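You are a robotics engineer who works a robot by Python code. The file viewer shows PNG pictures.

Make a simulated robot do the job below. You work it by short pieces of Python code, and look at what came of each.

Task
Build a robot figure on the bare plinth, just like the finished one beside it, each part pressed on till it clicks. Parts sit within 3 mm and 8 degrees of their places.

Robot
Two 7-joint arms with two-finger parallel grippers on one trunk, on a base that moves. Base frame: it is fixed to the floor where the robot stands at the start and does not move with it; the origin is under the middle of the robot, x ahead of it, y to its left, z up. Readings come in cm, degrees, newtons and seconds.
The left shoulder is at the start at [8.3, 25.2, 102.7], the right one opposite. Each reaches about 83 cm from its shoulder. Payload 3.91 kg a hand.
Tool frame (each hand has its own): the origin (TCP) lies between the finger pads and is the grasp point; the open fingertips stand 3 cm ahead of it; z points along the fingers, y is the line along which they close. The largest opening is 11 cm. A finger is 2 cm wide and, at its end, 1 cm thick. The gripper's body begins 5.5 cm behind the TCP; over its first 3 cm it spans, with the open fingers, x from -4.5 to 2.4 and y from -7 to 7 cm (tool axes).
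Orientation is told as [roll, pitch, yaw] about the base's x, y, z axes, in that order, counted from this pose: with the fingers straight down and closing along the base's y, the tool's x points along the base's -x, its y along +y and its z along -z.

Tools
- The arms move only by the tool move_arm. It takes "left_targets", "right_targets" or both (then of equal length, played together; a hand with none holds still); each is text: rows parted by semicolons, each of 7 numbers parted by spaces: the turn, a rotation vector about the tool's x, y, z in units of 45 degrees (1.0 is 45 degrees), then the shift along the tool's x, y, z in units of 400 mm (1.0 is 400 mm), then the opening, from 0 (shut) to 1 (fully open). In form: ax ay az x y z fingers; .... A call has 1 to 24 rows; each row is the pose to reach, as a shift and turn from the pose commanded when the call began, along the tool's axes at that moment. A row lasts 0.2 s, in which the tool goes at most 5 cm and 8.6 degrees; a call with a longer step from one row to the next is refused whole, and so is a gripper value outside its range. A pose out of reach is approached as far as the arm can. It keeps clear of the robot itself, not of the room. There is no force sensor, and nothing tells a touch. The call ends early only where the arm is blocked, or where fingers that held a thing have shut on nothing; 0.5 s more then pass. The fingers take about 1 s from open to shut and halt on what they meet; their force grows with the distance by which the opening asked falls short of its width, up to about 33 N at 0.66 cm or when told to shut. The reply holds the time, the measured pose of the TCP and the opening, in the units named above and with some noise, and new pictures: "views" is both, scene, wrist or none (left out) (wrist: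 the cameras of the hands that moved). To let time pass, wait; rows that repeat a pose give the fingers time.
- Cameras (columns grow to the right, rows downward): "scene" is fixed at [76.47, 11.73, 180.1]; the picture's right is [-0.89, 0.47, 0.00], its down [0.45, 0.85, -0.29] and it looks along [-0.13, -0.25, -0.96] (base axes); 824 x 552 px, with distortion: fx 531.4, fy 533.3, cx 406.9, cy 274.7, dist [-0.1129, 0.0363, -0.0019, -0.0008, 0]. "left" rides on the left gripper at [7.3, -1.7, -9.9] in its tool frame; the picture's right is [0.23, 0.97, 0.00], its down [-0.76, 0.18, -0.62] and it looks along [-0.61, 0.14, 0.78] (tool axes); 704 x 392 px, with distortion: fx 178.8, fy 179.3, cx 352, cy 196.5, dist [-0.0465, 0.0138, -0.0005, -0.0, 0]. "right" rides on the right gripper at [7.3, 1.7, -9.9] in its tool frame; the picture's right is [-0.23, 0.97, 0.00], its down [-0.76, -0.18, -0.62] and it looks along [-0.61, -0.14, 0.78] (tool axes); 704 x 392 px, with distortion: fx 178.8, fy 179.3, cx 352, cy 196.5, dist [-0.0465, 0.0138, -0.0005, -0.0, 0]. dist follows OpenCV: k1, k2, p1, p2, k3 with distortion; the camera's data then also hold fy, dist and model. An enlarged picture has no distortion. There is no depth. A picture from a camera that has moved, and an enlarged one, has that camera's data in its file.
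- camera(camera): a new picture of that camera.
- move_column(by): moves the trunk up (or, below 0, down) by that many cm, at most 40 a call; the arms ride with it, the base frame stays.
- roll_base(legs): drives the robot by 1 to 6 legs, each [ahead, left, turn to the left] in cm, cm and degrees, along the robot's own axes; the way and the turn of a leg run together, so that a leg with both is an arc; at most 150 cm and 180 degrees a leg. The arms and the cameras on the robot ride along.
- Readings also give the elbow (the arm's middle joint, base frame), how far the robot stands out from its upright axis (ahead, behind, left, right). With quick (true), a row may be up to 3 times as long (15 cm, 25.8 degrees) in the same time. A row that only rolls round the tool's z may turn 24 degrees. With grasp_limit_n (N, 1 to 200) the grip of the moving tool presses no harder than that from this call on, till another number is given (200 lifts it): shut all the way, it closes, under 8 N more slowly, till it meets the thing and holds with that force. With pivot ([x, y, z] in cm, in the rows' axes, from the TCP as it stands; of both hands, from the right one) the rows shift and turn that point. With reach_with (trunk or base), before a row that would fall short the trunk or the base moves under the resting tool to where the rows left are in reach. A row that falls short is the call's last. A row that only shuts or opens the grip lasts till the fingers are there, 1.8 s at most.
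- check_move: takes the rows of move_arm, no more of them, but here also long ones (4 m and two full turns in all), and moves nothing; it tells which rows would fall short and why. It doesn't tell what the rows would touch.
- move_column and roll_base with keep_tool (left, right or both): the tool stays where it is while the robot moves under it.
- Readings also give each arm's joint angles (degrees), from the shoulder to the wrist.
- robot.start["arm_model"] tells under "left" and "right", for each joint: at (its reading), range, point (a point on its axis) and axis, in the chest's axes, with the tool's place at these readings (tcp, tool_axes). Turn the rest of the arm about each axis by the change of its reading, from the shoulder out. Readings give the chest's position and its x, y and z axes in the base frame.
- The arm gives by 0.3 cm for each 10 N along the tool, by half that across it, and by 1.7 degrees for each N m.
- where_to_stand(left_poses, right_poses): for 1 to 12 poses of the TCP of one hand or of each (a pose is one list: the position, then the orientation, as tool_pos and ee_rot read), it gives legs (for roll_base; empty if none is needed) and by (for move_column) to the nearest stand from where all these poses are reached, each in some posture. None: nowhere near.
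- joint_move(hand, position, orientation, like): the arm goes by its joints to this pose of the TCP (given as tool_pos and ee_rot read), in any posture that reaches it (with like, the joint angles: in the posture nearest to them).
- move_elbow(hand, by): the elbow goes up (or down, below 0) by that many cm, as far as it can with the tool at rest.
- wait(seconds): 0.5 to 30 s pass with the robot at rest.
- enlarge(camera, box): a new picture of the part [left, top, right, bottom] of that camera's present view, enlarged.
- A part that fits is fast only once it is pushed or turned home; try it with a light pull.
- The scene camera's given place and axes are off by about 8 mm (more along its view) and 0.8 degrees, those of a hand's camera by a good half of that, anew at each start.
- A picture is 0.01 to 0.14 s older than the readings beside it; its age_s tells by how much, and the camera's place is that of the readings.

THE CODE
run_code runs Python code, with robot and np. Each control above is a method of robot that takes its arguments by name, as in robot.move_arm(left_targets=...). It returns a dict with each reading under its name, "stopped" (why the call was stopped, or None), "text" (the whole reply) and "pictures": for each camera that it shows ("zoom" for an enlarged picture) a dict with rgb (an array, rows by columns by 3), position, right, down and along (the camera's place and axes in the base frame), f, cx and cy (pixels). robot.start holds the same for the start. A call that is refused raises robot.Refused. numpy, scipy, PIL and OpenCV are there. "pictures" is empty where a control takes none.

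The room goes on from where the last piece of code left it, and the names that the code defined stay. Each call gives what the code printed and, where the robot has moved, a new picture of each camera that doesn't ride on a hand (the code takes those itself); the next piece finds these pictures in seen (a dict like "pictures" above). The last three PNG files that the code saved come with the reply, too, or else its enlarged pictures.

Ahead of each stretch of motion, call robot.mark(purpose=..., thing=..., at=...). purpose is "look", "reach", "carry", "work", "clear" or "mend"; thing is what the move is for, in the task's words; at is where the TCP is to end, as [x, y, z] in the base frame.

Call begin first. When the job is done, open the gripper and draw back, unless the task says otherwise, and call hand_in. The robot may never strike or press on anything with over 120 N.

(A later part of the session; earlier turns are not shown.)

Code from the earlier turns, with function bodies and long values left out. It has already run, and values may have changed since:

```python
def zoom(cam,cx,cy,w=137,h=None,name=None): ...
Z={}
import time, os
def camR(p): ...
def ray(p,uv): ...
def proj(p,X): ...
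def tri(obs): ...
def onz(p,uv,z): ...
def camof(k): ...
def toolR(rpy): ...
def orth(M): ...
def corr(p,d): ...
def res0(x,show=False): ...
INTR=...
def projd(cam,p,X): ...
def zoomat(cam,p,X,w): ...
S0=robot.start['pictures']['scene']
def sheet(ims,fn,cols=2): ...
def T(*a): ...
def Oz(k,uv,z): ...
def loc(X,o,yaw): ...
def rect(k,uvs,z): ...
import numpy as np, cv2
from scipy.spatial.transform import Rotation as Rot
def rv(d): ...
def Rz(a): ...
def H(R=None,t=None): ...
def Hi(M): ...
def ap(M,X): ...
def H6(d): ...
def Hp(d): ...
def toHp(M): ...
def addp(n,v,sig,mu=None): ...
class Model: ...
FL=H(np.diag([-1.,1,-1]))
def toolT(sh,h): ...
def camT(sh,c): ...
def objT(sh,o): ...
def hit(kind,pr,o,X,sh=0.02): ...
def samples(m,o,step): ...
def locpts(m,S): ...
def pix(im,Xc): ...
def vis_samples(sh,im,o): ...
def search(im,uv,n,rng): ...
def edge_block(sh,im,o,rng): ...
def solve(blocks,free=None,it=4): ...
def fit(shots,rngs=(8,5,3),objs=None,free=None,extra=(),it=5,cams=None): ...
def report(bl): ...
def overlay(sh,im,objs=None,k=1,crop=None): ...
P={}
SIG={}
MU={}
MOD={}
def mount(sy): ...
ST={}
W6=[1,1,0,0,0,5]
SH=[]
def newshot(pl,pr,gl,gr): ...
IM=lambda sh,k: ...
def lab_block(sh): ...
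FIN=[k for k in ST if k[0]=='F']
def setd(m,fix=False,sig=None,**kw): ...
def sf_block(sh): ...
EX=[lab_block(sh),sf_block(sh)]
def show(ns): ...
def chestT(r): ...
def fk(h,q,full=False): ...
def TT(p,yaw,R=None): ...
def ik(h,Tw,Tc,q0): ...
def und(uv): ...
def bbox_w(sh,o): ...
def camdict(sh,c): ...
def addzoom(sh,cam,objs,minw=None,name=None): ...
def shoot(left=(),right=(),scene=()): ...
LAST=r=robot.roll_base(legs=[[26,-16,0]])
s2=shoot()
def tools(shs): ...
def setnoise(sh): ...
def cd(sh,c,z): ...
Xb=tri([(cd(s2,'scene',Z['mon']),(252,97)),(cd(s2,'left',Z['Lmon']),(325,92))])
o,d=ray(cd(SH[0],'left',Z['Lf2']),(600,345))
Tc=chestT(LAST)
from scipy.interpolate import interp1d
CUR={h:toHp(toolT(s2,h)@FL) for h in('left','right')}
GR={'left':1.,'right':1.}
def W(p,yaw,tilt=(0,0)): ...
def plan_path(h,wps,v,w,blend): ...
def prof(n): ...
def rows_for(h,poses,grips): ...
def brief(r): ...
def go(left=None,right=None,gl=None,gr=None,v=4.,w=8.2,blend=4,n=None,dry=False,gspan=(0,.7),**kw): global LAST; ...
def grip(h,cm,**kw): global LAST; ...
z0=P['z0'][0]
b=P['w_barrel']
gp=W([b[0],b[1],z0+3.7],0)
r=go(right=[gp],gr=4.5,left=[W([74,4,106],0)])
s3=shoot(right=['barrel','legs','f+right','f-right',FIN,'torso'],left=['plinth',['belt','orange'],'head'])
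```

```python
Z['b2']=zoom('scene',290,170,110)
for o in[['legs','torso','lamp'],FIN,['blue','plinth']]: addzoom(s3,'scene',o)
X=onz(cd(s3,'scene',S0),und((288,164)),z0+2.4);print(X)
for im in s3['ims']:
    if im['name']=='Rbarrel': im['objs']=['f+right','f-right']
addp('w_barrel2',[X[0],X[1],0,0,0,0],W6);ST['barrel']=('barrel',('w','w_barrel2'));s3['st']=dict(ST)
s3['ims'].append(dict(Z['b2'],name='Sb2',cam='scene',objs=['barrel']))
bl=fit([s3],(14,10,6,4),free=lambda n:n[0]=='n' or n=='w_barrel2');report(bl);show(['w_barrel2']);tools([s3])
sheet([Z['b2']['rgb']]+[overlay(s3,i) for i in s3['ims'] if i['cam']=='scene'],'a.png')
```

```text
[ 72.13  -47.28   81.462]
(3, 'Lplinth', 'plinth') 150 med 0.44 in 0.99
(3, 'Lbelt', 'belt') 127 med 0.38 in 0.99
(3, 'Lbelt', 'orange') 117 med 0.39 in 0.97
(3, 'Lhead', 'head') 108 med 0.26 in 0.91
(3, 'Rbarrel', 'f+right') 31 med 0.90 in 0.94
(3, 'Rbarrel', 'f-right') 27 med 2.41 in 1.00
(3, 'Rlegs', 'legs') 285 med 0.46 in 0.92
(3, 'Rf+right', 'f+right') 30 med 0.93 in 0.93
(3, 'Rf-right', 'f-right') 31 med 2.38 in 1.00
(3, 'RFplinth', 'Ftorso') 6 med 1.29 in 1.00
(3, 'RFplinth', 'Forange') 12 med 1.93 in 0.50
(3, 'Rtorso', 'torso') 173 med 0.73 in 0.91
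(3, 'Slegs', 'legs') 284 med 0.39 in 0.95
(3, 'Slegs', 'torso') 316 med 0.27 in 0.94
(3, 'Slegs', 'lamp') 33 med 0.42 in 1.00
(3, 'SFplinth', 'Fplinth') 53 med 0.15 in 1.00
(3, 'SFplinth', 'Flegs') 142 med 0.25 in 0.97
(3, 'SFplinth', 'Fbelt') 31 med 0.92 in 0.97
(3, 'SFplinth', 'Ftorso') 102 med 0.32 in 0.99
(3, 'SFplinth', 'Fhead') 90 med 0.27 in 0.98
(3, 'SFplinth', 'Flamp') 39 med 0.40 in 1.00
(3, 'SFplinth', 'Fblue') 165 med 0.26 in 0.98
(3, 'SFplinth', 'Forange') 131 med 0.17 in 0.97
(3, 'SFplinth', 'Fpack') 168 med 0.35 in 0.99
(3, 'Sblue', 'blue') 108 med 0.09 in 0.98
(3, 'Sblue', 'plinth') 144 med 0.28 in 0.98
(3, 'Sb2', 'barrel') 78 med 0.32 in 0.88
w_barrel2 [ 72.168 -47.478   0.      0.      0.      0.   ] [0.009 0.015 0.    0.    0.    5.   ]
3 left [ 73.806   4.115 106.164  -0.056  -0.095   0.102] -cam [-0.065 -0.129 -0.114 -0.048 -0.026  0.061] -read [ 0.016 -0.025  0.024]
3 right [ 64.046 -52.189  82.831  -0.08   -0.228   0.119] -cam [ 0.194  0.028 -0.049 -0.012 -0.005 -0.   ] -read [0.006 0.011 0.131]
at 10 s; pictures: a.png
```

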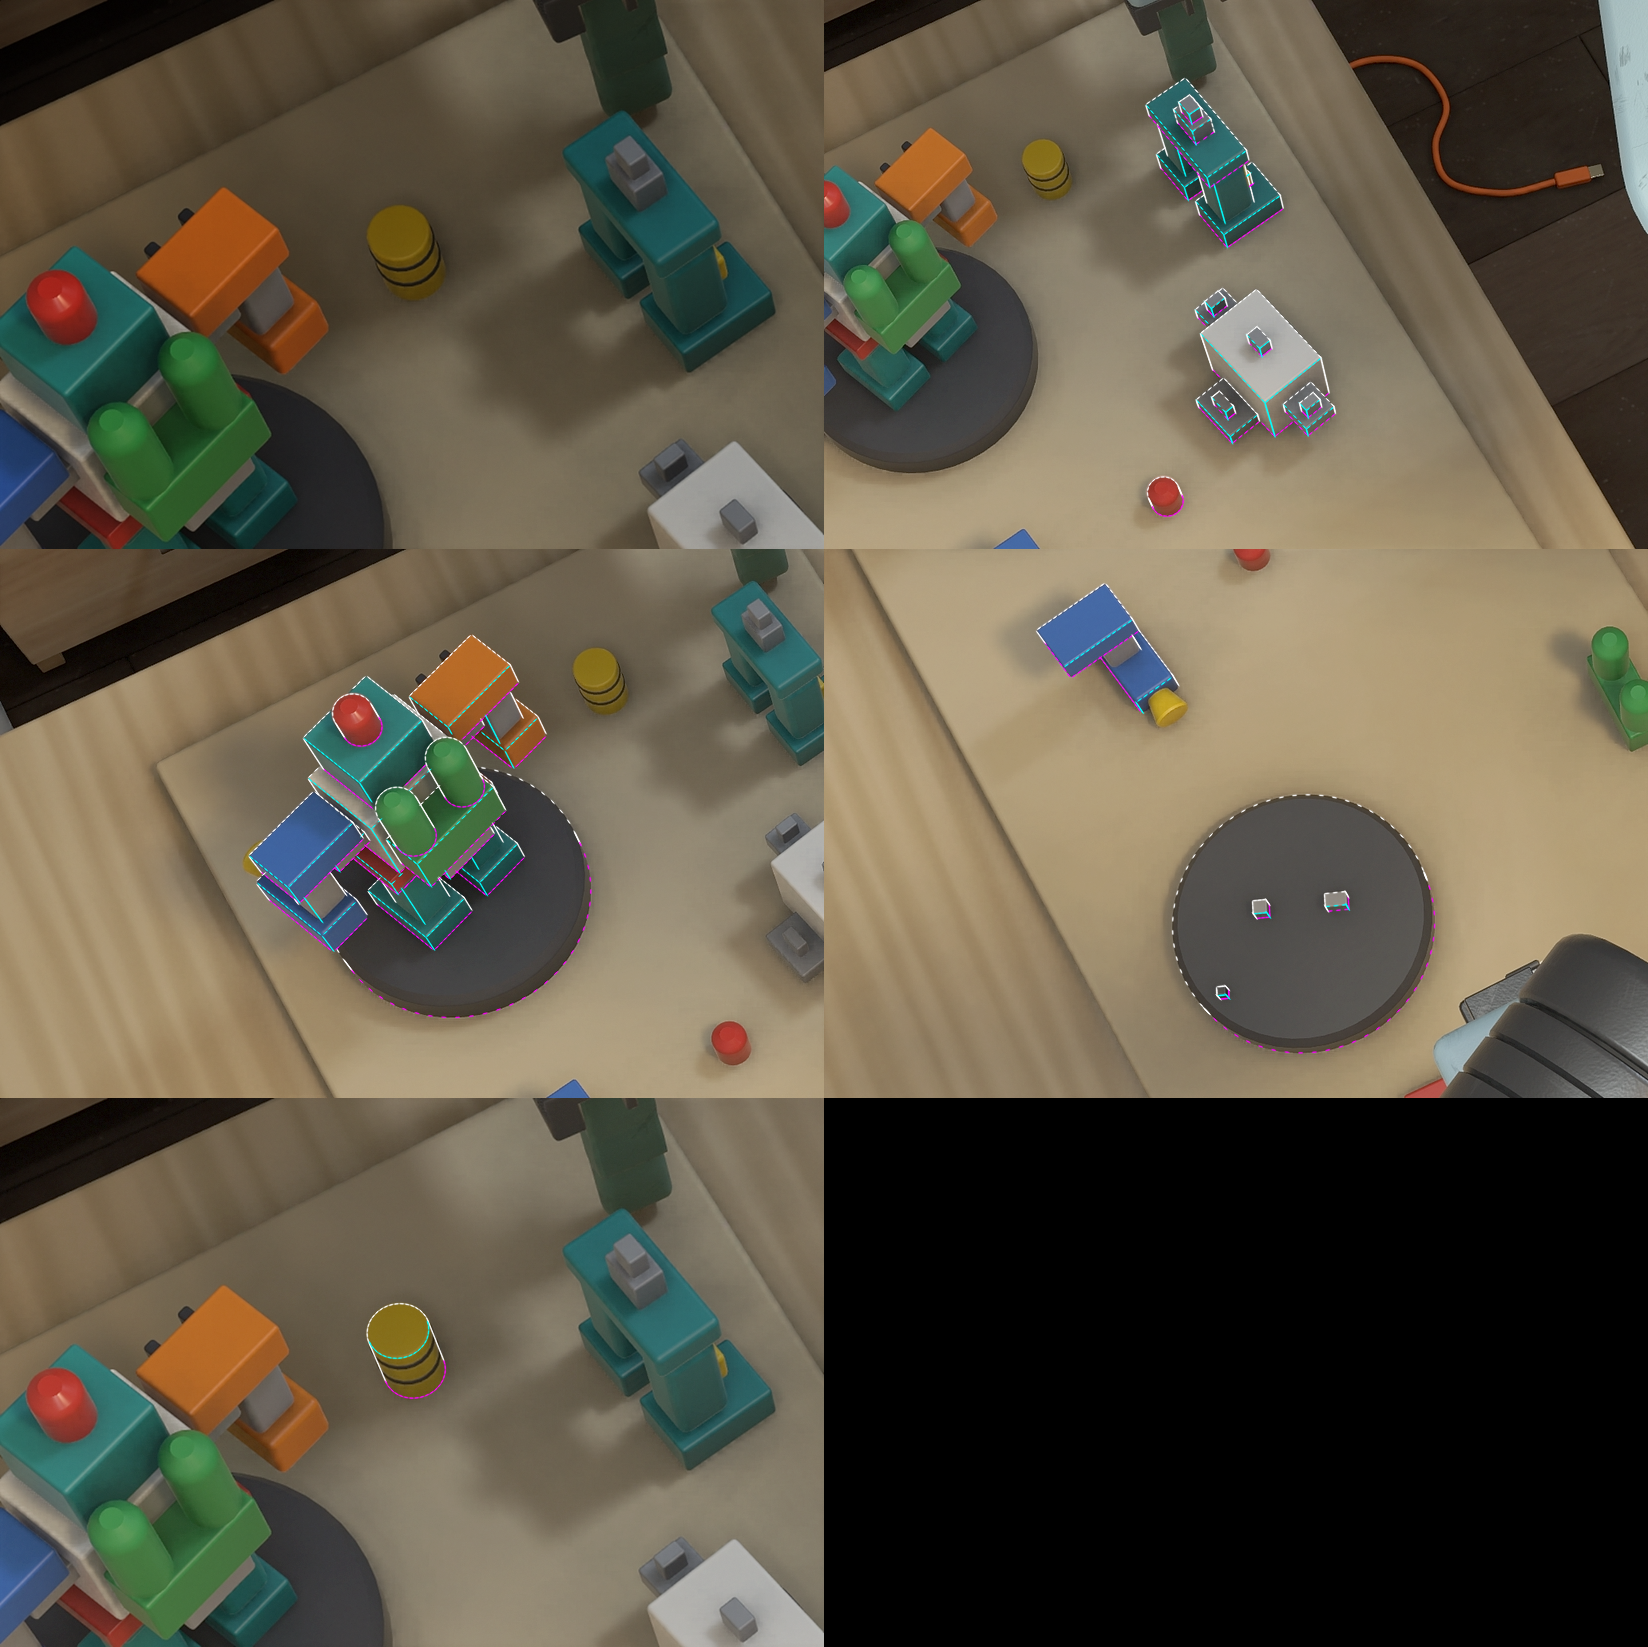

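```python
Model('finger',dict(w=(1.,.03),tip=(3.,.02),r=(.11,.03),t=(.4,.1),o=(0.04,.1)),[('pad','b','-w,w,o,t,-tip,5.5,r'),('back','o','-1.05,1.05,.2,1.1,-3.0,-1,0'),('back2','o','-1.25,1.25,.2,1.9,-1.1,5.5,0'),('mount','o','-1.5,1.5,0,2.2,4.3,5.5,0')])
Model('body',dict(q=(0,.01)),[('b','o','-2.5,2.5,-7,7,5.4,11.5,0'),('fb','o','2.4,4.6,-2,2,8,12.5,0'),('w','o','-4.3,4.3,-4.3,4.3,11.5,24,0')])
Model('bodyv',dict(q=(0,.01)),[('b','b','-2.5,2.5,-7,7,5.4,11.5,0'),('fb','b','2.4,4.6,-2,2,8,12.5,0'),('w','c','-4.5,4.5,-4.5,4.5,11.5,24,0'),('cam','b','-10,-5.5,-4,4,8.5,13,0')])
for im in s3['ims']:
    if im['name']=='Rbarrel': im['objs']=[]
bl=fit(SH,(4,3,3),extra=EX);tools(SH);show(['z0','m_left','m_right','w_plinth','w_barrel2']);print(MOD['finger'].d());report([b for b in bl if b['tag'][2][0]=='f'])
tmp=dict(SH[0],st={'bl':('bodyv',('h','left','zero')),'br':('bodyv',('h','right','zero'))})
sheet([overlay(tmp,dict(Z[k],cam='scene'),['bl','br']) for k in('Sf','Sf2')],'a.png')
def boxpts(p,st=.35):
    g=[np.linspace(p[2*i],p[2*i+1],max(2,int((p[2*i+1]-p[2*i])/st)+2)) for i in range(3)];X=np.stack(np.meshgrid(*g,indexing='ij'),-1);m=np.ones(X.shape[:3],bool);m[1:-1,1:-1,1:-1]=False;return X[m]
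BODYP=np.vstack([boxpts(p,.6) for p in MOD['bodyv'].pr()]);BODYP=BODYP[(BODYP[:,2]<13.1)&~((BODYP[:,2]>11.49)&(np.hypot(BODYP[:,0],BODYP[:,1])>5.2)&(np.abs(BODYP[:,0])<4.55)&(np.abs(BODYP[:,0])>2.6))]
FINGP=np.vstack([boxpts(p) for p in MOD['finger'].pr()])
def sdf(m,X):
    out=[]
    for k,p in zip(m.kind,m.pr()):
        if k=='h':continue
        lo=p[[0,2,4]];hi=p[[1,3,5]];q=np.abs(X-(lo+hi)/2)-(hi-lo)/2
        if k=='c': q=np.stack([np.linalg.norm((X-(lo+hi)/2)[:,:2],axis=1)-(hi-lo)[0]/2,q[:,2]],1)
        out.append(np.linalg.norm(np.maximum(q,0),axis=1)+np.minimum(q.max(1),0))
    return np.min(out,0)
def clear(pose,gap,skip=(),held=None):
    f=FINGP+[0,gap/2,0];X=[BODYP,f,f*[-1,-1,1]]
    if held: X.append(ap(Hp(P[ST[held][1][2]]),np.vstack([boxpts(p) for p in MOD[ST[held][0]].pr()])))
    X=ap(Hp(pose),np.vstack(X));sh=dict(SH[-1],st=ST);o={}
    for k in ST:
        if k in skip or ST[k][1][0] in 'hf':continue
        M=objT(sh,k)[0]
        if np.linalg.norm(M[:2,3]-pose[:2])<20: o[k]=round(float(sdf(MOD[ST[k][0]],ap(Hi(M),X)).min()),2)
    return sorted(o.items(),key=lambda t:t[1])[:3]
def chk(skip=(),held=None,**kw):
    PO,G=go(dry=True,**kw)
    for h in PO:
        o={}
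        for i,(p,g) in enumerate(zip(PO[h],G[h])):
            for pp in([(p+PO[h][i-1])/2,p] if i else [p]):
                for k,d in clear(pp,max(g*11,LAST[h+'_finger_gap'] if g==0 else 0),skip,held if held and ST[held][1][1]==h else None):
                    if d<o.get(k,(99,))[0]:o[k]=(d,i)
        print(h,len(PO[h]),'rows',sorted(o.items(),key=lambda t:t[1])[:5])
    A=[PO[h] if h in PO else CUR[h][None] for h in('left','right')];print('hands apart',np.linalg.norm((A[0]-A[1])[:,:2],axis=1).min().round(1))
b=P['w_barrel2'];z0=P['z0'][0]
def leanpose(tip,yaw,lean): return toHp(H(Rz(yaw)@rv([0,-lean,0]),tip)@H(t=[0,0,2.1]))
for yaw in(0,10,20):
    for lean in(0,8,12): print(yaw,lean,clear(leanpose([b[0],b[1],z0+1.6],yaw,lean),4.5,['barrel']))
```

```text
0 left [ 50.589   3.345 107.872   0.009  -0.016  -0.016] -cam [ 0.082  0.121  0.005  0.058 -0.029 -0.033] -read [-0.051  0.025 -0.048]
0 right [ 47.98  -35.782 103.772  -0.002  -0.027   0.016] -cam [ 0.191 -0.015 -0.066 -0.033 -0.03   0.035] -read [-0.03  -0.052 -0.018]
1 left [ 50.618   3.35  107.875  -0.018   0.026  -0.005] -cam [ 0.101  0.127  0.008  0.03   0.012 -0.015] -read [-0.022  0.04  -0.055]
1 right [ 38.494 -35.97  100.994   0.264   0.135  -0.071] -cam [ 0.219 -0.022 -0.147 -0.004  0.05  -0.04 ] -read [-0.076 -0.03  -0.036]
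2 left [ 76.332 -13.147 107.734   0.067   0.107   0.076] -cam [-0.065 -0.026  0.048 -0.061  0.044  0.027] -read [ 0.022 -0.047  0.034]
2 right [ 64.313 -52.483 100.867   0.239   0.057   0.061] -cam [ 0.142 -0.015 -0.009  0.051 -0.009 -0.016] -read [-0.067  0.067  0.077]
3 left [ 73.812   4.136 106.169  -0.04   -0.097   0.081] -cam [-0.059 -0.107 -0.11  -0.032 -0.028  0.04 ] -read [ 0.022 -0.004  0.029]
3 right [ 64.037 -52.216  82.801  -0.086  -0.233   0.113] -cam [ 0.185  0.    -0.08  -0.019 -0.009 -0.006] -read [-0.003 -0.016  0.101]
z0 [79.113] [0.052]
m_left [ 0.1   -0.02  -0.72  -0.113  0.342 -0.146] [0.015 0.024 0.051 0.042 0.048 0.042]
m_right [-0.224 -0.215  0.309 -0.039 -0.355  0.06 ] [0.012 0.021 0.05  0.049 0.043 0.041]
w_plinth [ 78.49  -15.786   0.      0.      0.     68.699] [0.036 0.025 0.    0.    0.    0.172]
w_barrel2 [ 72.115 -47.483   0.      0.      0.      0.   ] [0.04  0.031 0.    0.    0.    5.   ]
{'w': 0.999, 'tip': 2.998, 'r': 0.112, 't': 0.4, 'o': 0.049}
(0, 'Rf1', 'f-right') 36 med 0.34 in 1.00
(0, 'Rf2', 'f+right') 35 med 0.31 in 1.00
(0, 'Lf1', 'f-left') 33 med 0.32 in 1.00
(0, 'Lf2', 'f+left') 34 med 0.61 in 1.00
(1, 'Rf+right', 'f+right') 31 med 0.55 in 0.97
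(1, 'Rf-right', 'f-right') 31 med 0.15 in 1.00
(2, 'Lf+left', 'f+left') 32 med 0.13 in 1.00
(2, 'Lf-left', 'f-left') 32 med 0.28 in 1.00
(2, 'Rf+right', 'f+right') 31 med 0.45 in 1.00
(2, 'Rf-right', 'f-right') 30 med 0.13 in 1.00
(3, 'Rf+right', 'f+right') 31 med 1.32 in 1.00
(3, 'Rf-right', 'f-right') 32 med 0.52 in 1.00
0 0 [('Forange', 0.54), ('Ftorso', 2.0), ('Fplinth', 2.71)]
0 8 [('Forange', 1.05), ('legs', 2.59), ('Fplinth', 2.8)]
0 12 [('Forange', 1.65), ('legs', 2.05), ('Fplinth', 2.75)]
10 0 [('Forange', 0.17), ('Ftorso', 1.69), ('legs', 3.04)]
10 8 [('Forange', 1.11), ('legs', 1.94), ('Ftorso', 3.17)]
10 12 [('legs', 1.39), ('Forange', 1.83), ('Fplinth', 3.28)]
20 0 [('Forange', -0.08), ('Ftorso', 1.87), ('legs', 2.19)]
20 8 [('legs', 1.14), ('Forange', 1.37), ('Ftorso', 3.41)]
20 12 [('legs', 0.63), ('Forange', 2.12), ('Fplinth', 3.81)]
at 10 s; pictures: a.png
```

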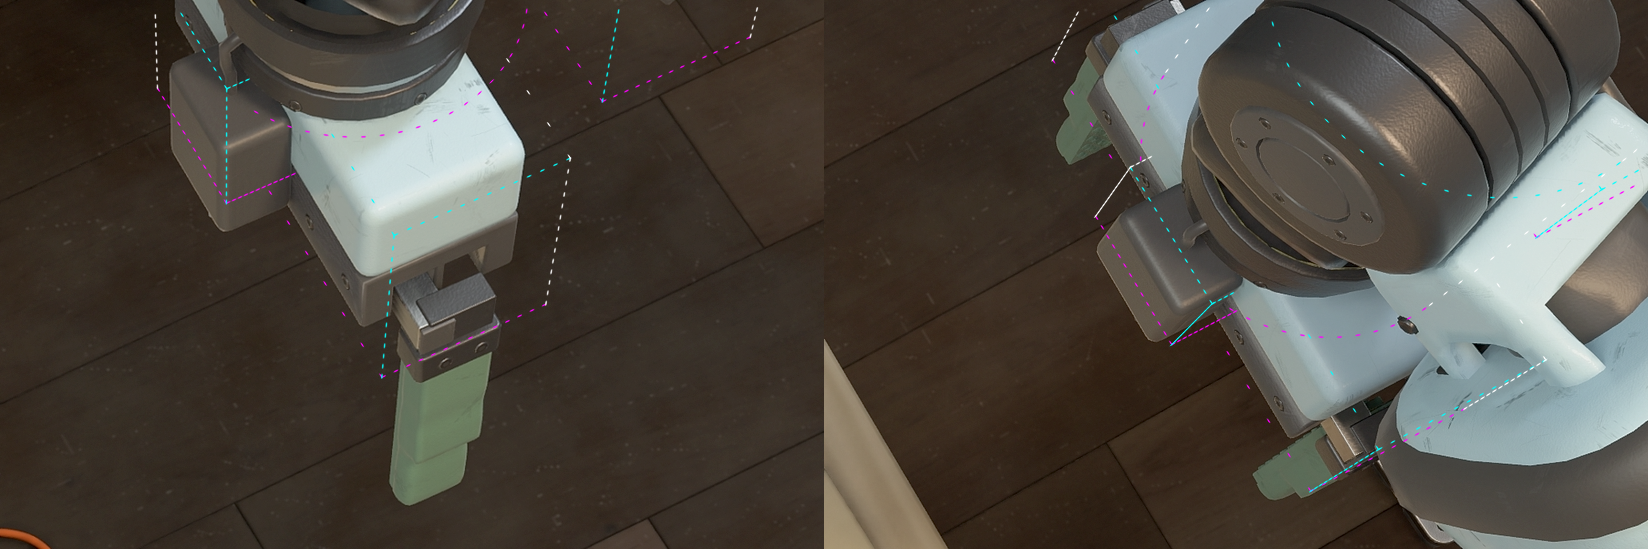

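```python
Model('bodyv',dict(q=(0,.01)),[('b','b','-2.4,2.4,-6.2,6.2,5.4,11.5,0'),('fb','b','2.4,4.6,-1.8,1.8,6.2,12.5,0'),('w','c','-4.5,4.5,-4.5,4.5,11.5,24,0'),('cam','b','-10,-5.5,-4,4,8.5,13,0')])
BODYP=np.vstack([boxpts(p,.6) for p in MOD['bodyv'].pr()]);BODYP=BODYP[(BODYP[:,2]<13.1)&~((BODYP[:,2]>11.49)&(np.hypot(BODYP[:,0],BODYP[:,1])>5.2)&(np.abs(BODYP[:,0])<4.55)&(np.abs(BODYP[:,0])>2.6))]
def sync(sh,hs=('left','right')):
    for h in hs:
        v=toHp(toolT(sh,h)@FL);v[5]+=360*round((CUR[h][5]-v[5])/360);CUR[h]=v
sync(s3)
gp=leanpose([b[0],b[1],z0+1.6],0,10);print(gp)
path=[W([68.3,-51.2,86.6],0,(0,-7)),gp+[-.3,0,3.8,0,0,0],gp]
chk(right=path,v=2.2,blend=2)
robot.mark(purpose='reach',thing='yellow barrel',at=gp[:3].round(1).tolist())
```

```text
[ 71.751 -47.483  82.782   0.    -10.      0.   ]
right 8 rows [('legs', (0.83, 3)), ('Forange', (1.29, 6)), ('barrel', (1.38, 6))]
hands apart 51.7
at 10 s; pictures: none, as the robot has not moved
```

```python
path=[W([69.8,-51.6,86.6],0,(0,-7)),gp+[-.3,0,3.8,0,0,0],gp]
chk(right=path,v=2.,blend=2)
go(right=path,v=2.,blend=2)
def look(left=(),right=(),scene=(),free=(),rngs=(14,10,6,4,3),pic=True,anchor=None):
    s=shoot(left,right,scene);setnoise(s)
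    for h in('left','right'): P['n_%s_%s'%(s['id'],h)][:]=MU['n_%s_%s'%(s['id'],h)]
    bl=fit([s],rngs,free=lambda n:n[0] in 'ng' or n in free);report(bl);tools([s]);show(free)
    if pic: sheet([overlay(s,i) for i in s['ims'] if i['name'][1]!='f'],'a.png')
    return s
s4=look(right=['barrel','legs','f+right','f-right',['Fplinth','Flegs','Fbarrel']],scene=[['plinth','blue']])
```

```text
right 9 rows [('Forange', (1.29, 7)), ('barrel', (1.4, 7)), ('legs', (1.67, 4))]
hands apart 51.7
t 11.7 stopped None
  left [73.78, 4.1, 106.15] [0.0, 0.0, 0.1] 10.99 [147.2, 41.0, -81.4, 99.2, -67.9, 109.8, -116.5] elbow [58.35, 28.26, 113.79]
  right [71.5, -47.49, 82.77] [0.0, -9.9, -0.3] 4.55 [117.2, 68.5, -84.3, 125.2, 79.0, -85.4, 57.3] elbow [49.2, -71.85, 101.04]
  chest [32.3, -16.44, 103.84]
shot 4 left [ 73.879   4.22  106.288   0.02   -0.061   0.051] read [73.78, 4.1, 106.15] [0.0, 0.0, 0.1] 10.99
shot 4 right [ 71.316 -47.57   82.733  -0.005  -9.914  -0.307] read [71.5, -47.49, 82.77] [0.0, -9.9, -0.3] 4.55
(4, 'Rbarrel', 'barrel') 55 med 2.03 in 0.53
(4, 'Rlegs', 'legs') 274 med 0.59 in 0.96
(4, 'Rf+right', 'f+right') 23 med 1.64 in 0.96
(4, 'Rf-right', 'f-right') 32 med 0.64 in 1.00
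(4, 'RFplinth', 'Fplinth') 31 med 0.67 in 0.97
(4, 'RFplinth', 'Fbarrel') 15 med 0.54 in 0.93
(4, 'Splinth', 'plinth') 135 med 0.28 in 0.99
(4, 'Splinth', 'blue') 108 med 0.09 in 1.00
4 left [ 73.8     4.124 106.178   0.02   -0.061   0.051] -cam [-0.079 -0.096 -0.111  0.     0.     0.   ] -read [0.02  0.024 0.028]
4 right [ 71.483 -47.555  82.7    -0.015  -9.915  -0.359] -cam [ 0.167  0.015 -0.034 -0.01  -0.001 -0.052] -read [-0.017 -0.065 -0.07 ]
at 12 s; pictures: scene, a.png
```

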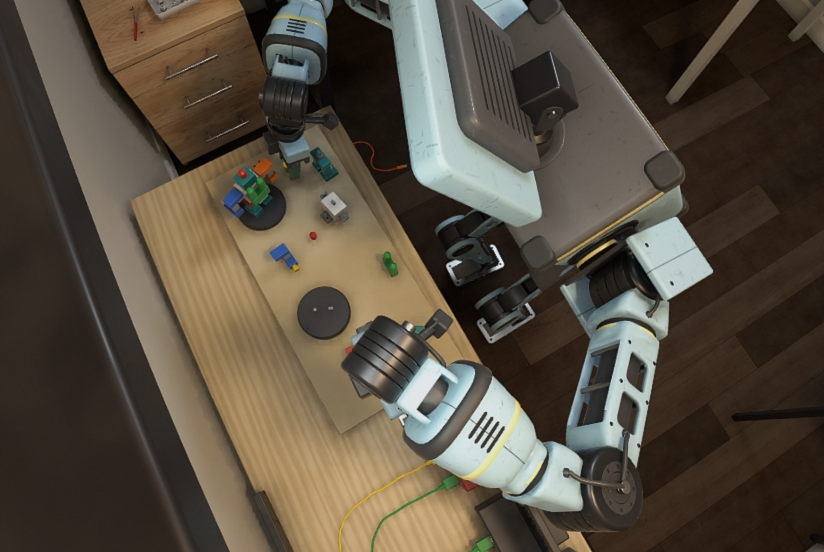

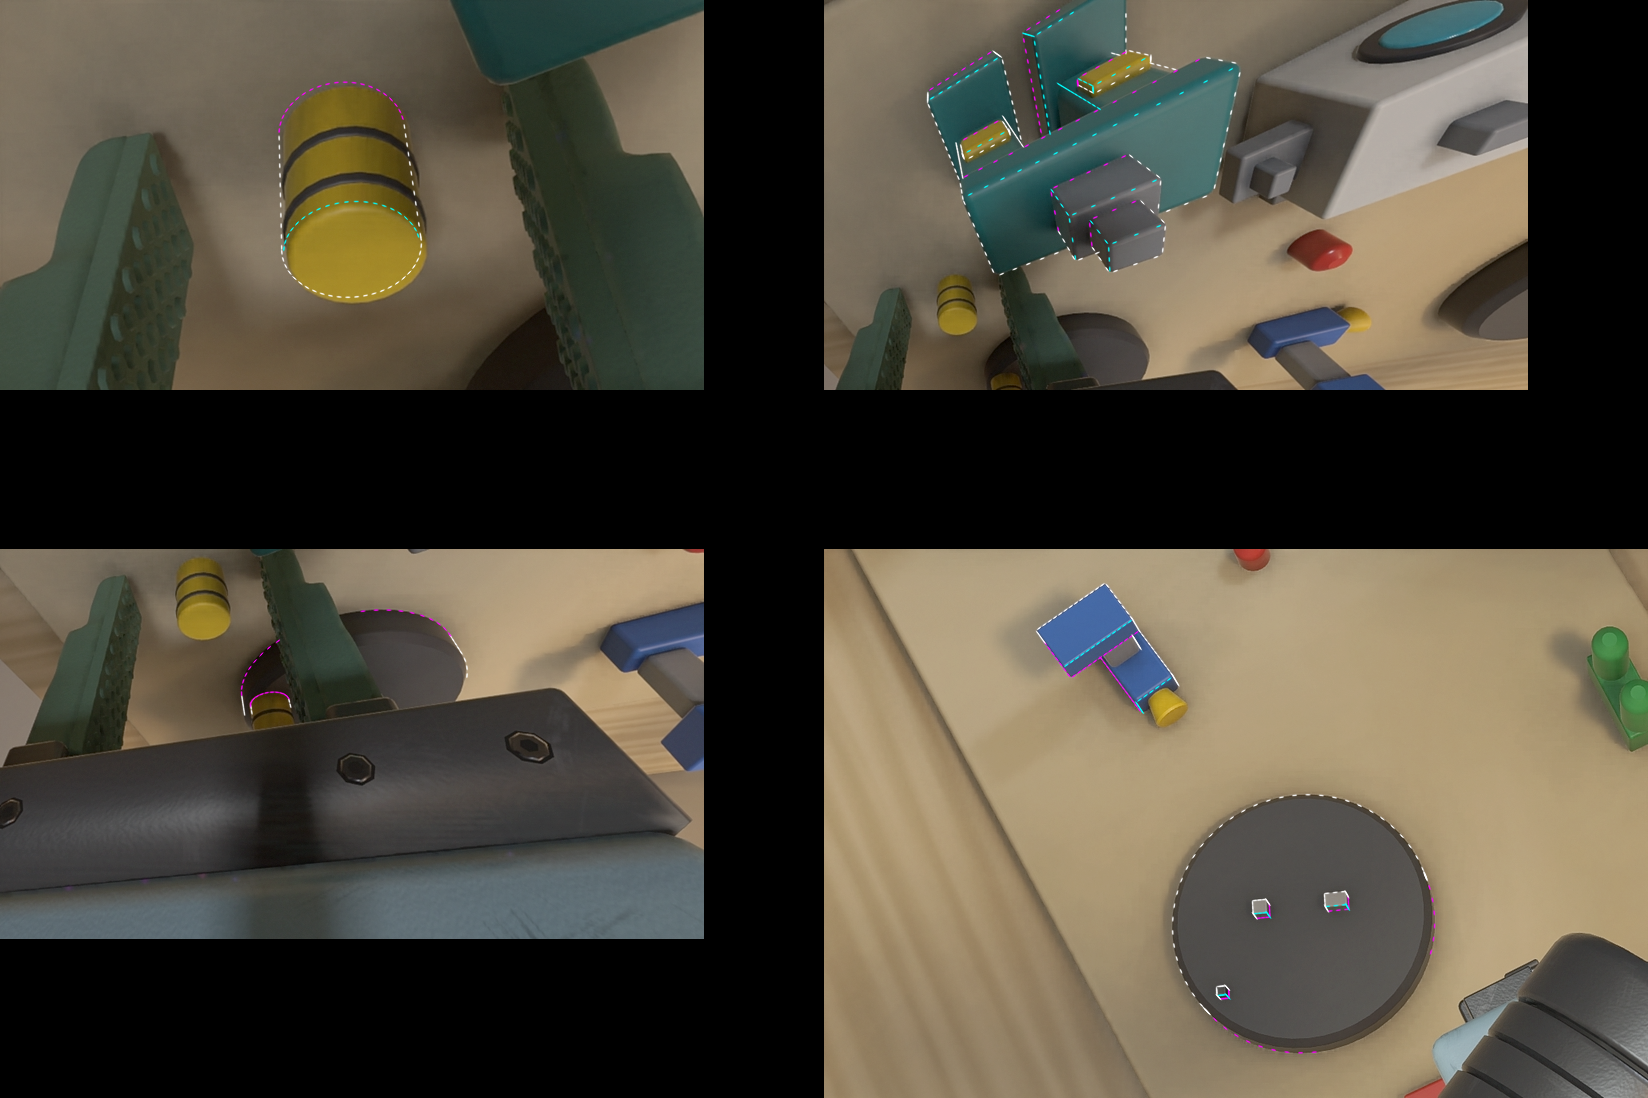

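```python
bl=fit(SH,(6,4,3),extra=EX);show(['z0','m_right','w_barrel2','w_plinth']);sync(s4)
grip('right',0)
def attach(o,h,sh,sig=(.1,.03,.05,.4,.4,.3),ycen=None):
    v=toHp(Hi(toolT(sh,h)@FL)@objT(sh,o)[0]);print('before closing',v)
    if ycen is not None: v[1]=ycen
    v[5]=90*round(v[5]/90)
    n='h_%s_%d'%(o,sh['id']);addp(n,v,sig);ST[o]=(o,('h',h,n));return n
hn=attach('barrel','right',s4,ycen=0)
s5=look(right=['barrel','legs','f+right','f-right'],free=[hn])
```

```text
z0 [79.123] [0.048]
m_right [-0.221 -0.212  0.325 -0.01  -0.359  0.069] [0.011 0.02  0.047 0.043 0.04  0.039]
w_barrel2 [ 72.153 -47.411   0.      0.      0.     -0.   ] [0.036 0.023 0.    0.    0.    5.   ]
w_plinth [ 78.487 -15.785   0.      0.      0.     68.751] [0.034 0.023 0.    0.    0.    0.164]
t 12.5 stopped None
  left [73.78, 4.1, 106.15] [0.0, 0.0, 0.1] 10.99 [147.2, 41.0, -81.4, 99.2, -67.9, 109.8, -116.5] elbow [58.35, 28.26, 113.79]
  right [71.5, -47.48, 82.77] [0.0, -9.9, -0.3] 1.65 [117.2, 68.5, -84.3, 125.2, 79.0, -85.4, 57.3] elbow [49.2, -71.85, 101.04]
  chest [32.3, -16.44, 103.84]
before closing [ 0.056  0.124 -3.626 -0.068  9.858  0.335]
shot 5 left [ 73.878   4.231 106.278   0.02   -0.055   0.058] read [73.78, 4.1, 106.15] [0.0, 0.0, 0.1] 10.99
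shot 5 right [ 71.319 -47.557  82.736   0.008  -9.932  -0.303] read [71.5, -47.48, 82.77] [0.0, -9.9, -0.3] 1.65
(5, 'Rbarrel', 'barrel') 65 med 0.52 in 0.89
(5, 'Rlegs', 'legs') 272 med 0.47 in 0.97
(5, 'Rf+right', 'f+right') 11 med 2.20 in 1.00
(5, 'Rf-right', 'f-right') 24 med 0.47 in 0.96
5 left [ 73.8     4.126 106.176   0.02   -0.055   0.058] -cam [-0.078 -0.105 -0.102  0.     0.     0.   ] -read [0.02  0.026 0.026]
5 right [ 71.486 -47.521  82.698   0.005  -9.954  -0.294] -cam [ 0.167  0.036 -0.038 -0.003 -0.023  0.009] -read [-0.014 -0.041 -0.072]
h_barrel_4 [ 0.104  0.005 -3.617 -0.531  9.853 -0.   ] [0.022 0.01  0.03  0.283 0.321 0.3  ]
at 13 s; pictures: scene, a.png
```

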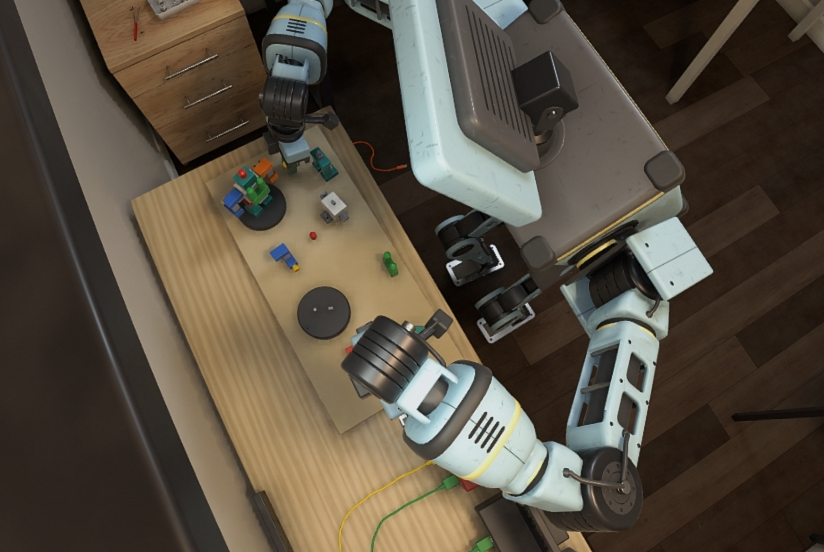

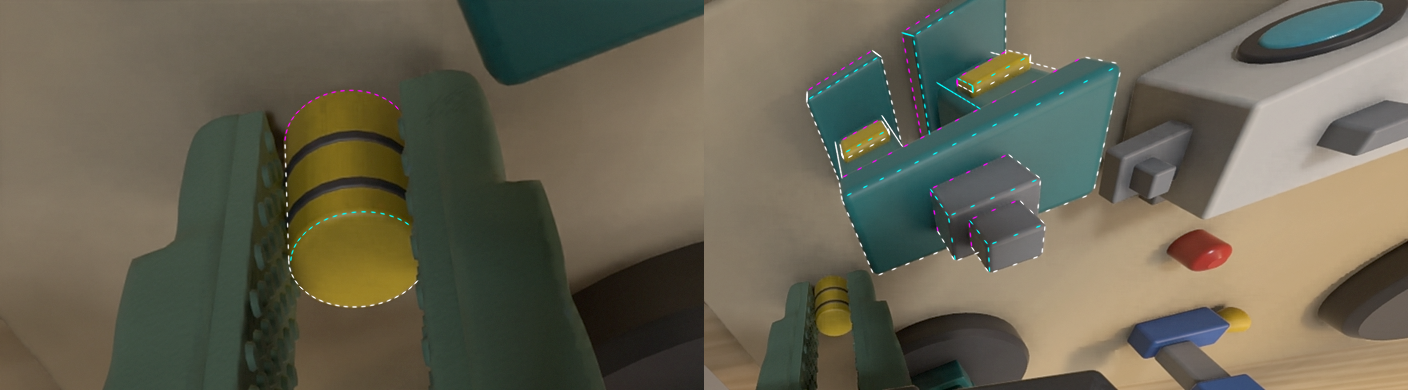

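```python
def NOW(): return dict(SH[-1],st=ST)
def place_pose(o,parent,rel,dz=0,yaw=0,near=None):
    h,hn=ST[o][1][1:];v=toHp(objT(NOW(),parent)[0]@H(Rz(yaw),np.array(rel,float)+[0,0,dz])@Hi(Hp(P[hn])))
    near=CUR[h][5] if near is None else near;v[5]+=360*round((near-v[5])/360);return v
def relpose(sh,o,parent): return toHp(Hi(objT(sh,parent)[0])@objT(sh,o)[0])
P[hn][3]=0;MU[hn][3]=0;SIG[hn][3]=.15
tp=place_pose('barrel','plinth',(3.2,-3.2,1.6),1.3,-90);print(tp)
path=[W([69.3,-47.3,93],0,(0,-10)),W([69.5,-33,93],-8,(0,-10)),tp+[0,0,5,0,0,0],tp]
chk(right=path,held='barrel')
```

```text
[ 81.956 -13.706  85.569  -3.571  -9.184 -21.249]
right 15 rows [('plinth', (0.63, 14)), ('Forange', (1.68, 0)), ('legs', (2.36, 1)), ('Ftorso', (3.63, 0)), ('blue', (5.46, 9))]
hands apart 19.6
at 13 s; pictures: none, as the robot has not moved
```

```python
robot.mark(purpose='carry',thing='yellow barrel',at=(tp[:3]-[0,0,1.3]).round(1).tolist())
go(right=path)
s6=look(right=[['plinth','barrel'],'belt','blue'],left=[['plinth','barrel'],'belt'],scene=[['plinth','barrel']],free=[hn])
print(relpose(s6,'barrel','plinth'))
```

```text
t 16.0 stopped None
  left [73.68, 4.18, 106.12] [0.0, 0.0, 0.1] 10.99 [148.0, 41.1, -82.3, 99.3, -67.5, 109.3, -116.7] elbow [58.48, 28.29, 113.89]
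  right [82.08, -13.8, 85.69] [0.0, -9.9, -21.0] 1.65 [126.3, 4.3, -89.7, 77.4, 82.0, -91.6, 94.0] elbow [67.07, -41.1, 103.65]
  chest [32.26, -16.4, 103.83]
shot 6 left [ 73.824   4.251 106.235   0.005  -0.038   0.076] read [73.68, 4.18, 106.12] [0.0, 0.0, 0.1] 10.99
shot 6 right [ 81.996 -13.69   85.646  -3.626  -9.366 -20.941] read [82.08, -13.8, 85.69] [0.0, -9.9, -21.0] 1.65
(6, 'Lplinth', 'plinth') 88 med 0.36 in 0.95
(6, 'Lplinth', 'barrel') 20 med 0.54 in 0.90
(6, 'Lbelt', 'belt') 126 med 0.37 in 0.98
(6, 'Rplinth', 'plinth') 128 med 0.51 in 0.97
(6, 'Rplinth', 'barrel') 41 med 0.32 in 0.98
(6, 'Rbelt', 'belt') 36 med 0.85 in 1.00
(6, 'Rblue', 'blue') 192 med 0.43 in 0.99
(6, 'Splinth', 'plinth') 18 med 0.07 in 1.00
6 left [ 73.757   4.16  106.179  -0.033  -0.079   0.11 ] -cam [-0.067 -0.091 -0.056 -0.038 -0.041  0.034] -read [ 0.077 -0.02   0.059]
6 right [ 82.162 -13.757  85.671  -3.569  -9.382 -20.945] -cam [ 0.166 -0.067  0.026  0.056 -0.016 -0.003] -read [ 0.082  0.043 -0.019]
h_barrel_4 [ 0.08   0.002 -3.641 -0.013  9.892  0.   ] [0.032 0.016 0.041 0.148 0.385 0.3  ]
[  3.229  -3.403   2.977  -0.146  -0.008 -89.695]
at 16 s; pictures: scene, a.png
```

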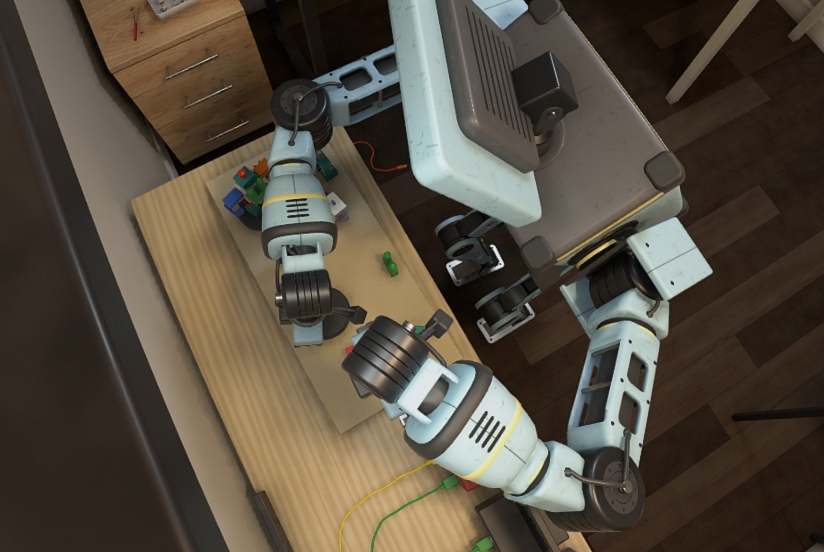

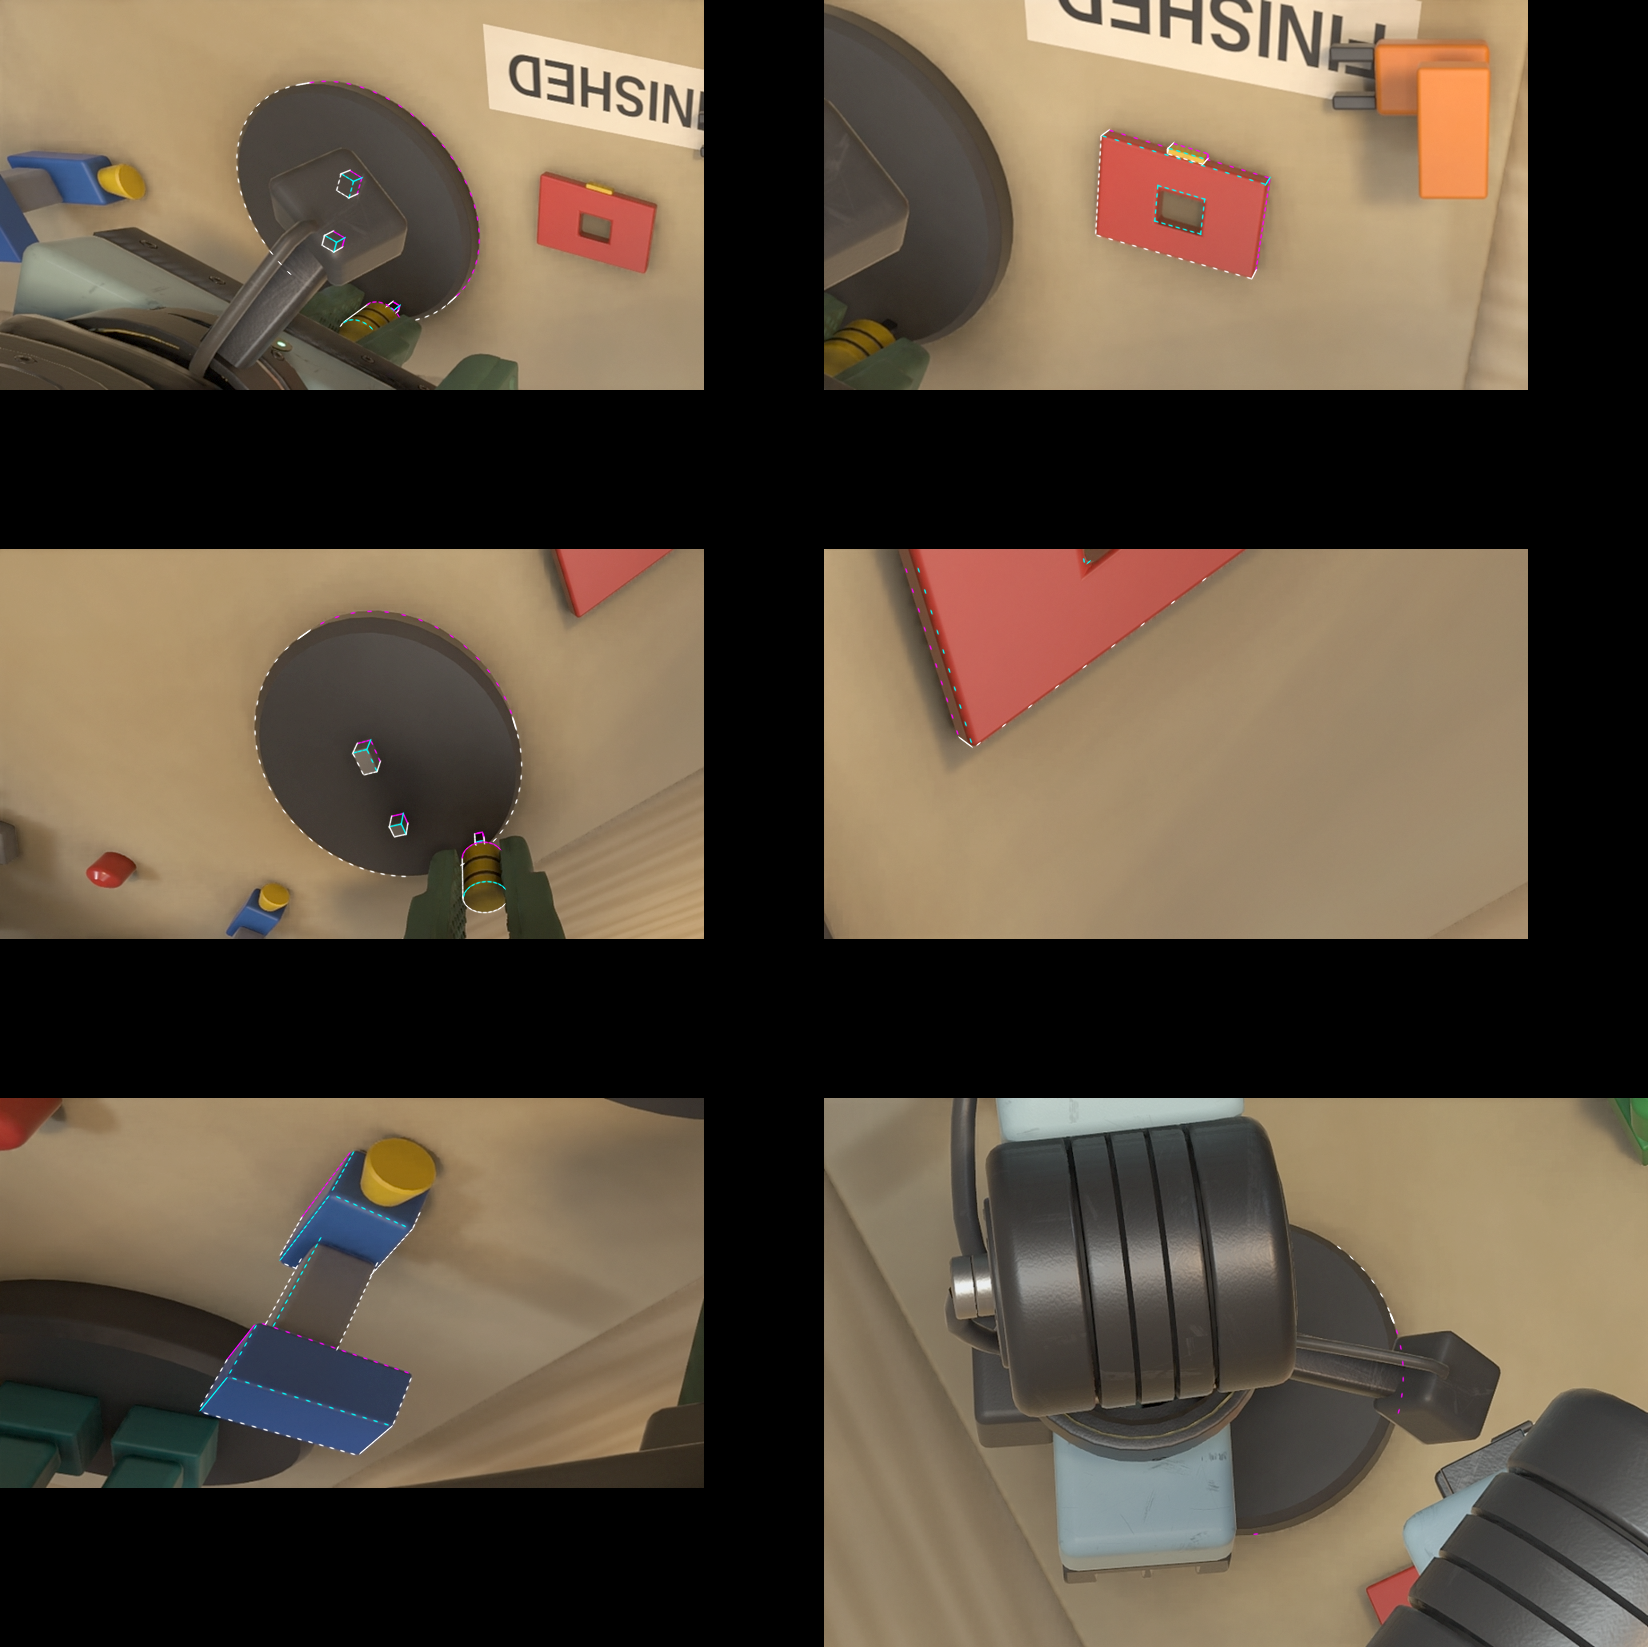

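```python
for h,sy in(('left',-1),('right',1)):
    Model('body'+h,dict(q=(0,.01)),[('b','o','-2.4,2.4,-6.3,6.3,5.3,11.5,0'),('fb','o','2.4,4.6,-1.8,1.8,6.2,12.5,0'),('w','o','-4.3,4.3,-4.3,4.3,11.5,24,0'),('cam','o','-10.2,-7.95,%f,%f,9.2,13,0'%(sy*1.9-1.7,sy*1.9+1.7)),('stalk','o','-10.2,-4,%f,%f,10.9,14.5,0'%(sy*1.7-1.7,sy*1.7+1.7))])
    ST['body'+h]=('body'+h,('h',h,'zero'))
    for s_ in SH: s_['st']['body'+h]=ST['body'+h]
addzoom(s6,'right',['barrel'])['objs']=['barrel','plinth','f+right','f-right']
def zoompt(sh,cam,X,objs,w=None,name=None):
    z=zoomat(cam,camdict(sh,cam),X,w or INTR[cam][5]/6);im=dict(z,name=name or cam[0].upper()+'pt%d'%len(sh['ims']),cam=cam,objs=list(objs));sh['ims'].append(im);return im
zoompt(s6,'right',[78.5,-15.8,81],['plinth'])
t=time.time();bl=fit(SH,(4,3),extra=EX);print(time.time()-t);show(['z0','m_right','m_left','w_plinth',hn]);print(MOD['plinth'].d());print(relpose(s6,'barrel','plinth'))
sync(s6)
tp=place_pose('barrel','plinth',(3.2,-3.2,1.6),.85,-90);print(tp-CUR['right'])
go(right=[tp],n=2)
s7=look(right=['barrel','plinth','blue'],left=[['plinth','barrel'],'belt'],free=[],pic=False)
s7['ims'][2]['objs']=['barrel','plinth'];zoompt(s7,'right',[78.5,-15.8,81],['plinth']);fit([s5,s6,s7],(4,3),free=lambda n:n[0] in 'ng' or n==hn)
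print(relpose(s7,'barrel','plinth'));sheet([overlay(s7,s7['ims'][2],k=2)],'a.png')
```

```text
4.316652774810791
z0 [79.122] [0.036]
m_right [-0.225 -0.217  0.34  -0.002 -0.338  0.067] [0.009 0.017 0.034 0.038 0.035 0.035]
m_left [ 0.097 -0.02  -0.718 -0.111  0.352 -0.158] [0.014 0.023 0.038 0.041 0.044 0.038]
w_plinth [ 78.461 -15.774   0.      0.      0.     68.64 ] [0.027 0.019 0.    0.    0.    0.109]
h_barrel_4 [ 0.095  0.005 -3.607 -0.072  9.627 -0.   ] [0.023 0.008 0.036 0.131 0.291 0.3  ]
{'R': 5.182, 'cx': 0.395, 'h': 1.593, 'ch': 0.51, 'py': 1.498, 'a': 0.296, 'b': 0.436, 'ph': 2.402, 'bx': 3.192, 'by': -3.192, 'bw': 0.189, 'bh': 2.275, 'r': 0.05}
[  3.234  -3.404   3.031  -0.404   0.061 -89.586]
[-0.179  0.035 -0.576  0.138  0.379 -0.42 ]
t 16.7 stopped None
  left [73.69, 4.14, 106.16] [0.0, 0.0, 0.1] 10.99 [148.0, 41.1, -82.3, 99.3, -67.5, 109.3, -116.7] elbow [58.48, 28.29, 113.89]
  right [82.15, -13.66, 85.08] [0.1, -9.4, -21.5] 1.65 [125.6, 4.3, -89.7, 77.5, 81.7, -91.3, 94.7] elbow [67.21, -40.96, 103.43]
  chest [32.27, -16.42, 103.83]
shot 7 left [ 73.829   4.22  106.268   0.019  -0.061   0.053] read [73.69, 4.14, 106.16] [0.0, 0.0, 0.1] 10.99
shot 7 right [ 81.874 -13.752  85.018  -3.394  -8.875 -21.472] read [82.15, -13.66, 85.08] [0.1, -9.4, -21.5] 1.65
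(7, 'Lplinth', 'plinth') 39 med 0.49 in 1.00
(7, 'Lplinth', 'barrel') 3 med 0.55 in 1.00
(7, 'Lbelt', 'belt') 126 med 0.36 in 1.00
(7, 'Rbarrel', 'barrel') 67 med 0.44 in 0.90
(7, 'Rplinth', 'plinth') 113 med 0.19 in 0.99
(7, 'Rblue', 'blue') 170 med 0.38 in 0.98
7 left [ 73.734   4.143 106.198  -0.     -0.073   0.085] -cam [-0.095 -0.077 -0.07  -0.019 -0.012  0.032] -read [0.044 0.003 0.038]
7 right [ 81.923 -13.667  85.028  -3.345  -8.844 -21.456] -cam [0.049 0.085 0.01  0.048 0.031 0.016] -read [-0.227 -0.007 -0.052]
[  3.226  -3.135   2.351   0.018  -0.013 -90.052]
at 17 s; pictures: scene, a.png
```

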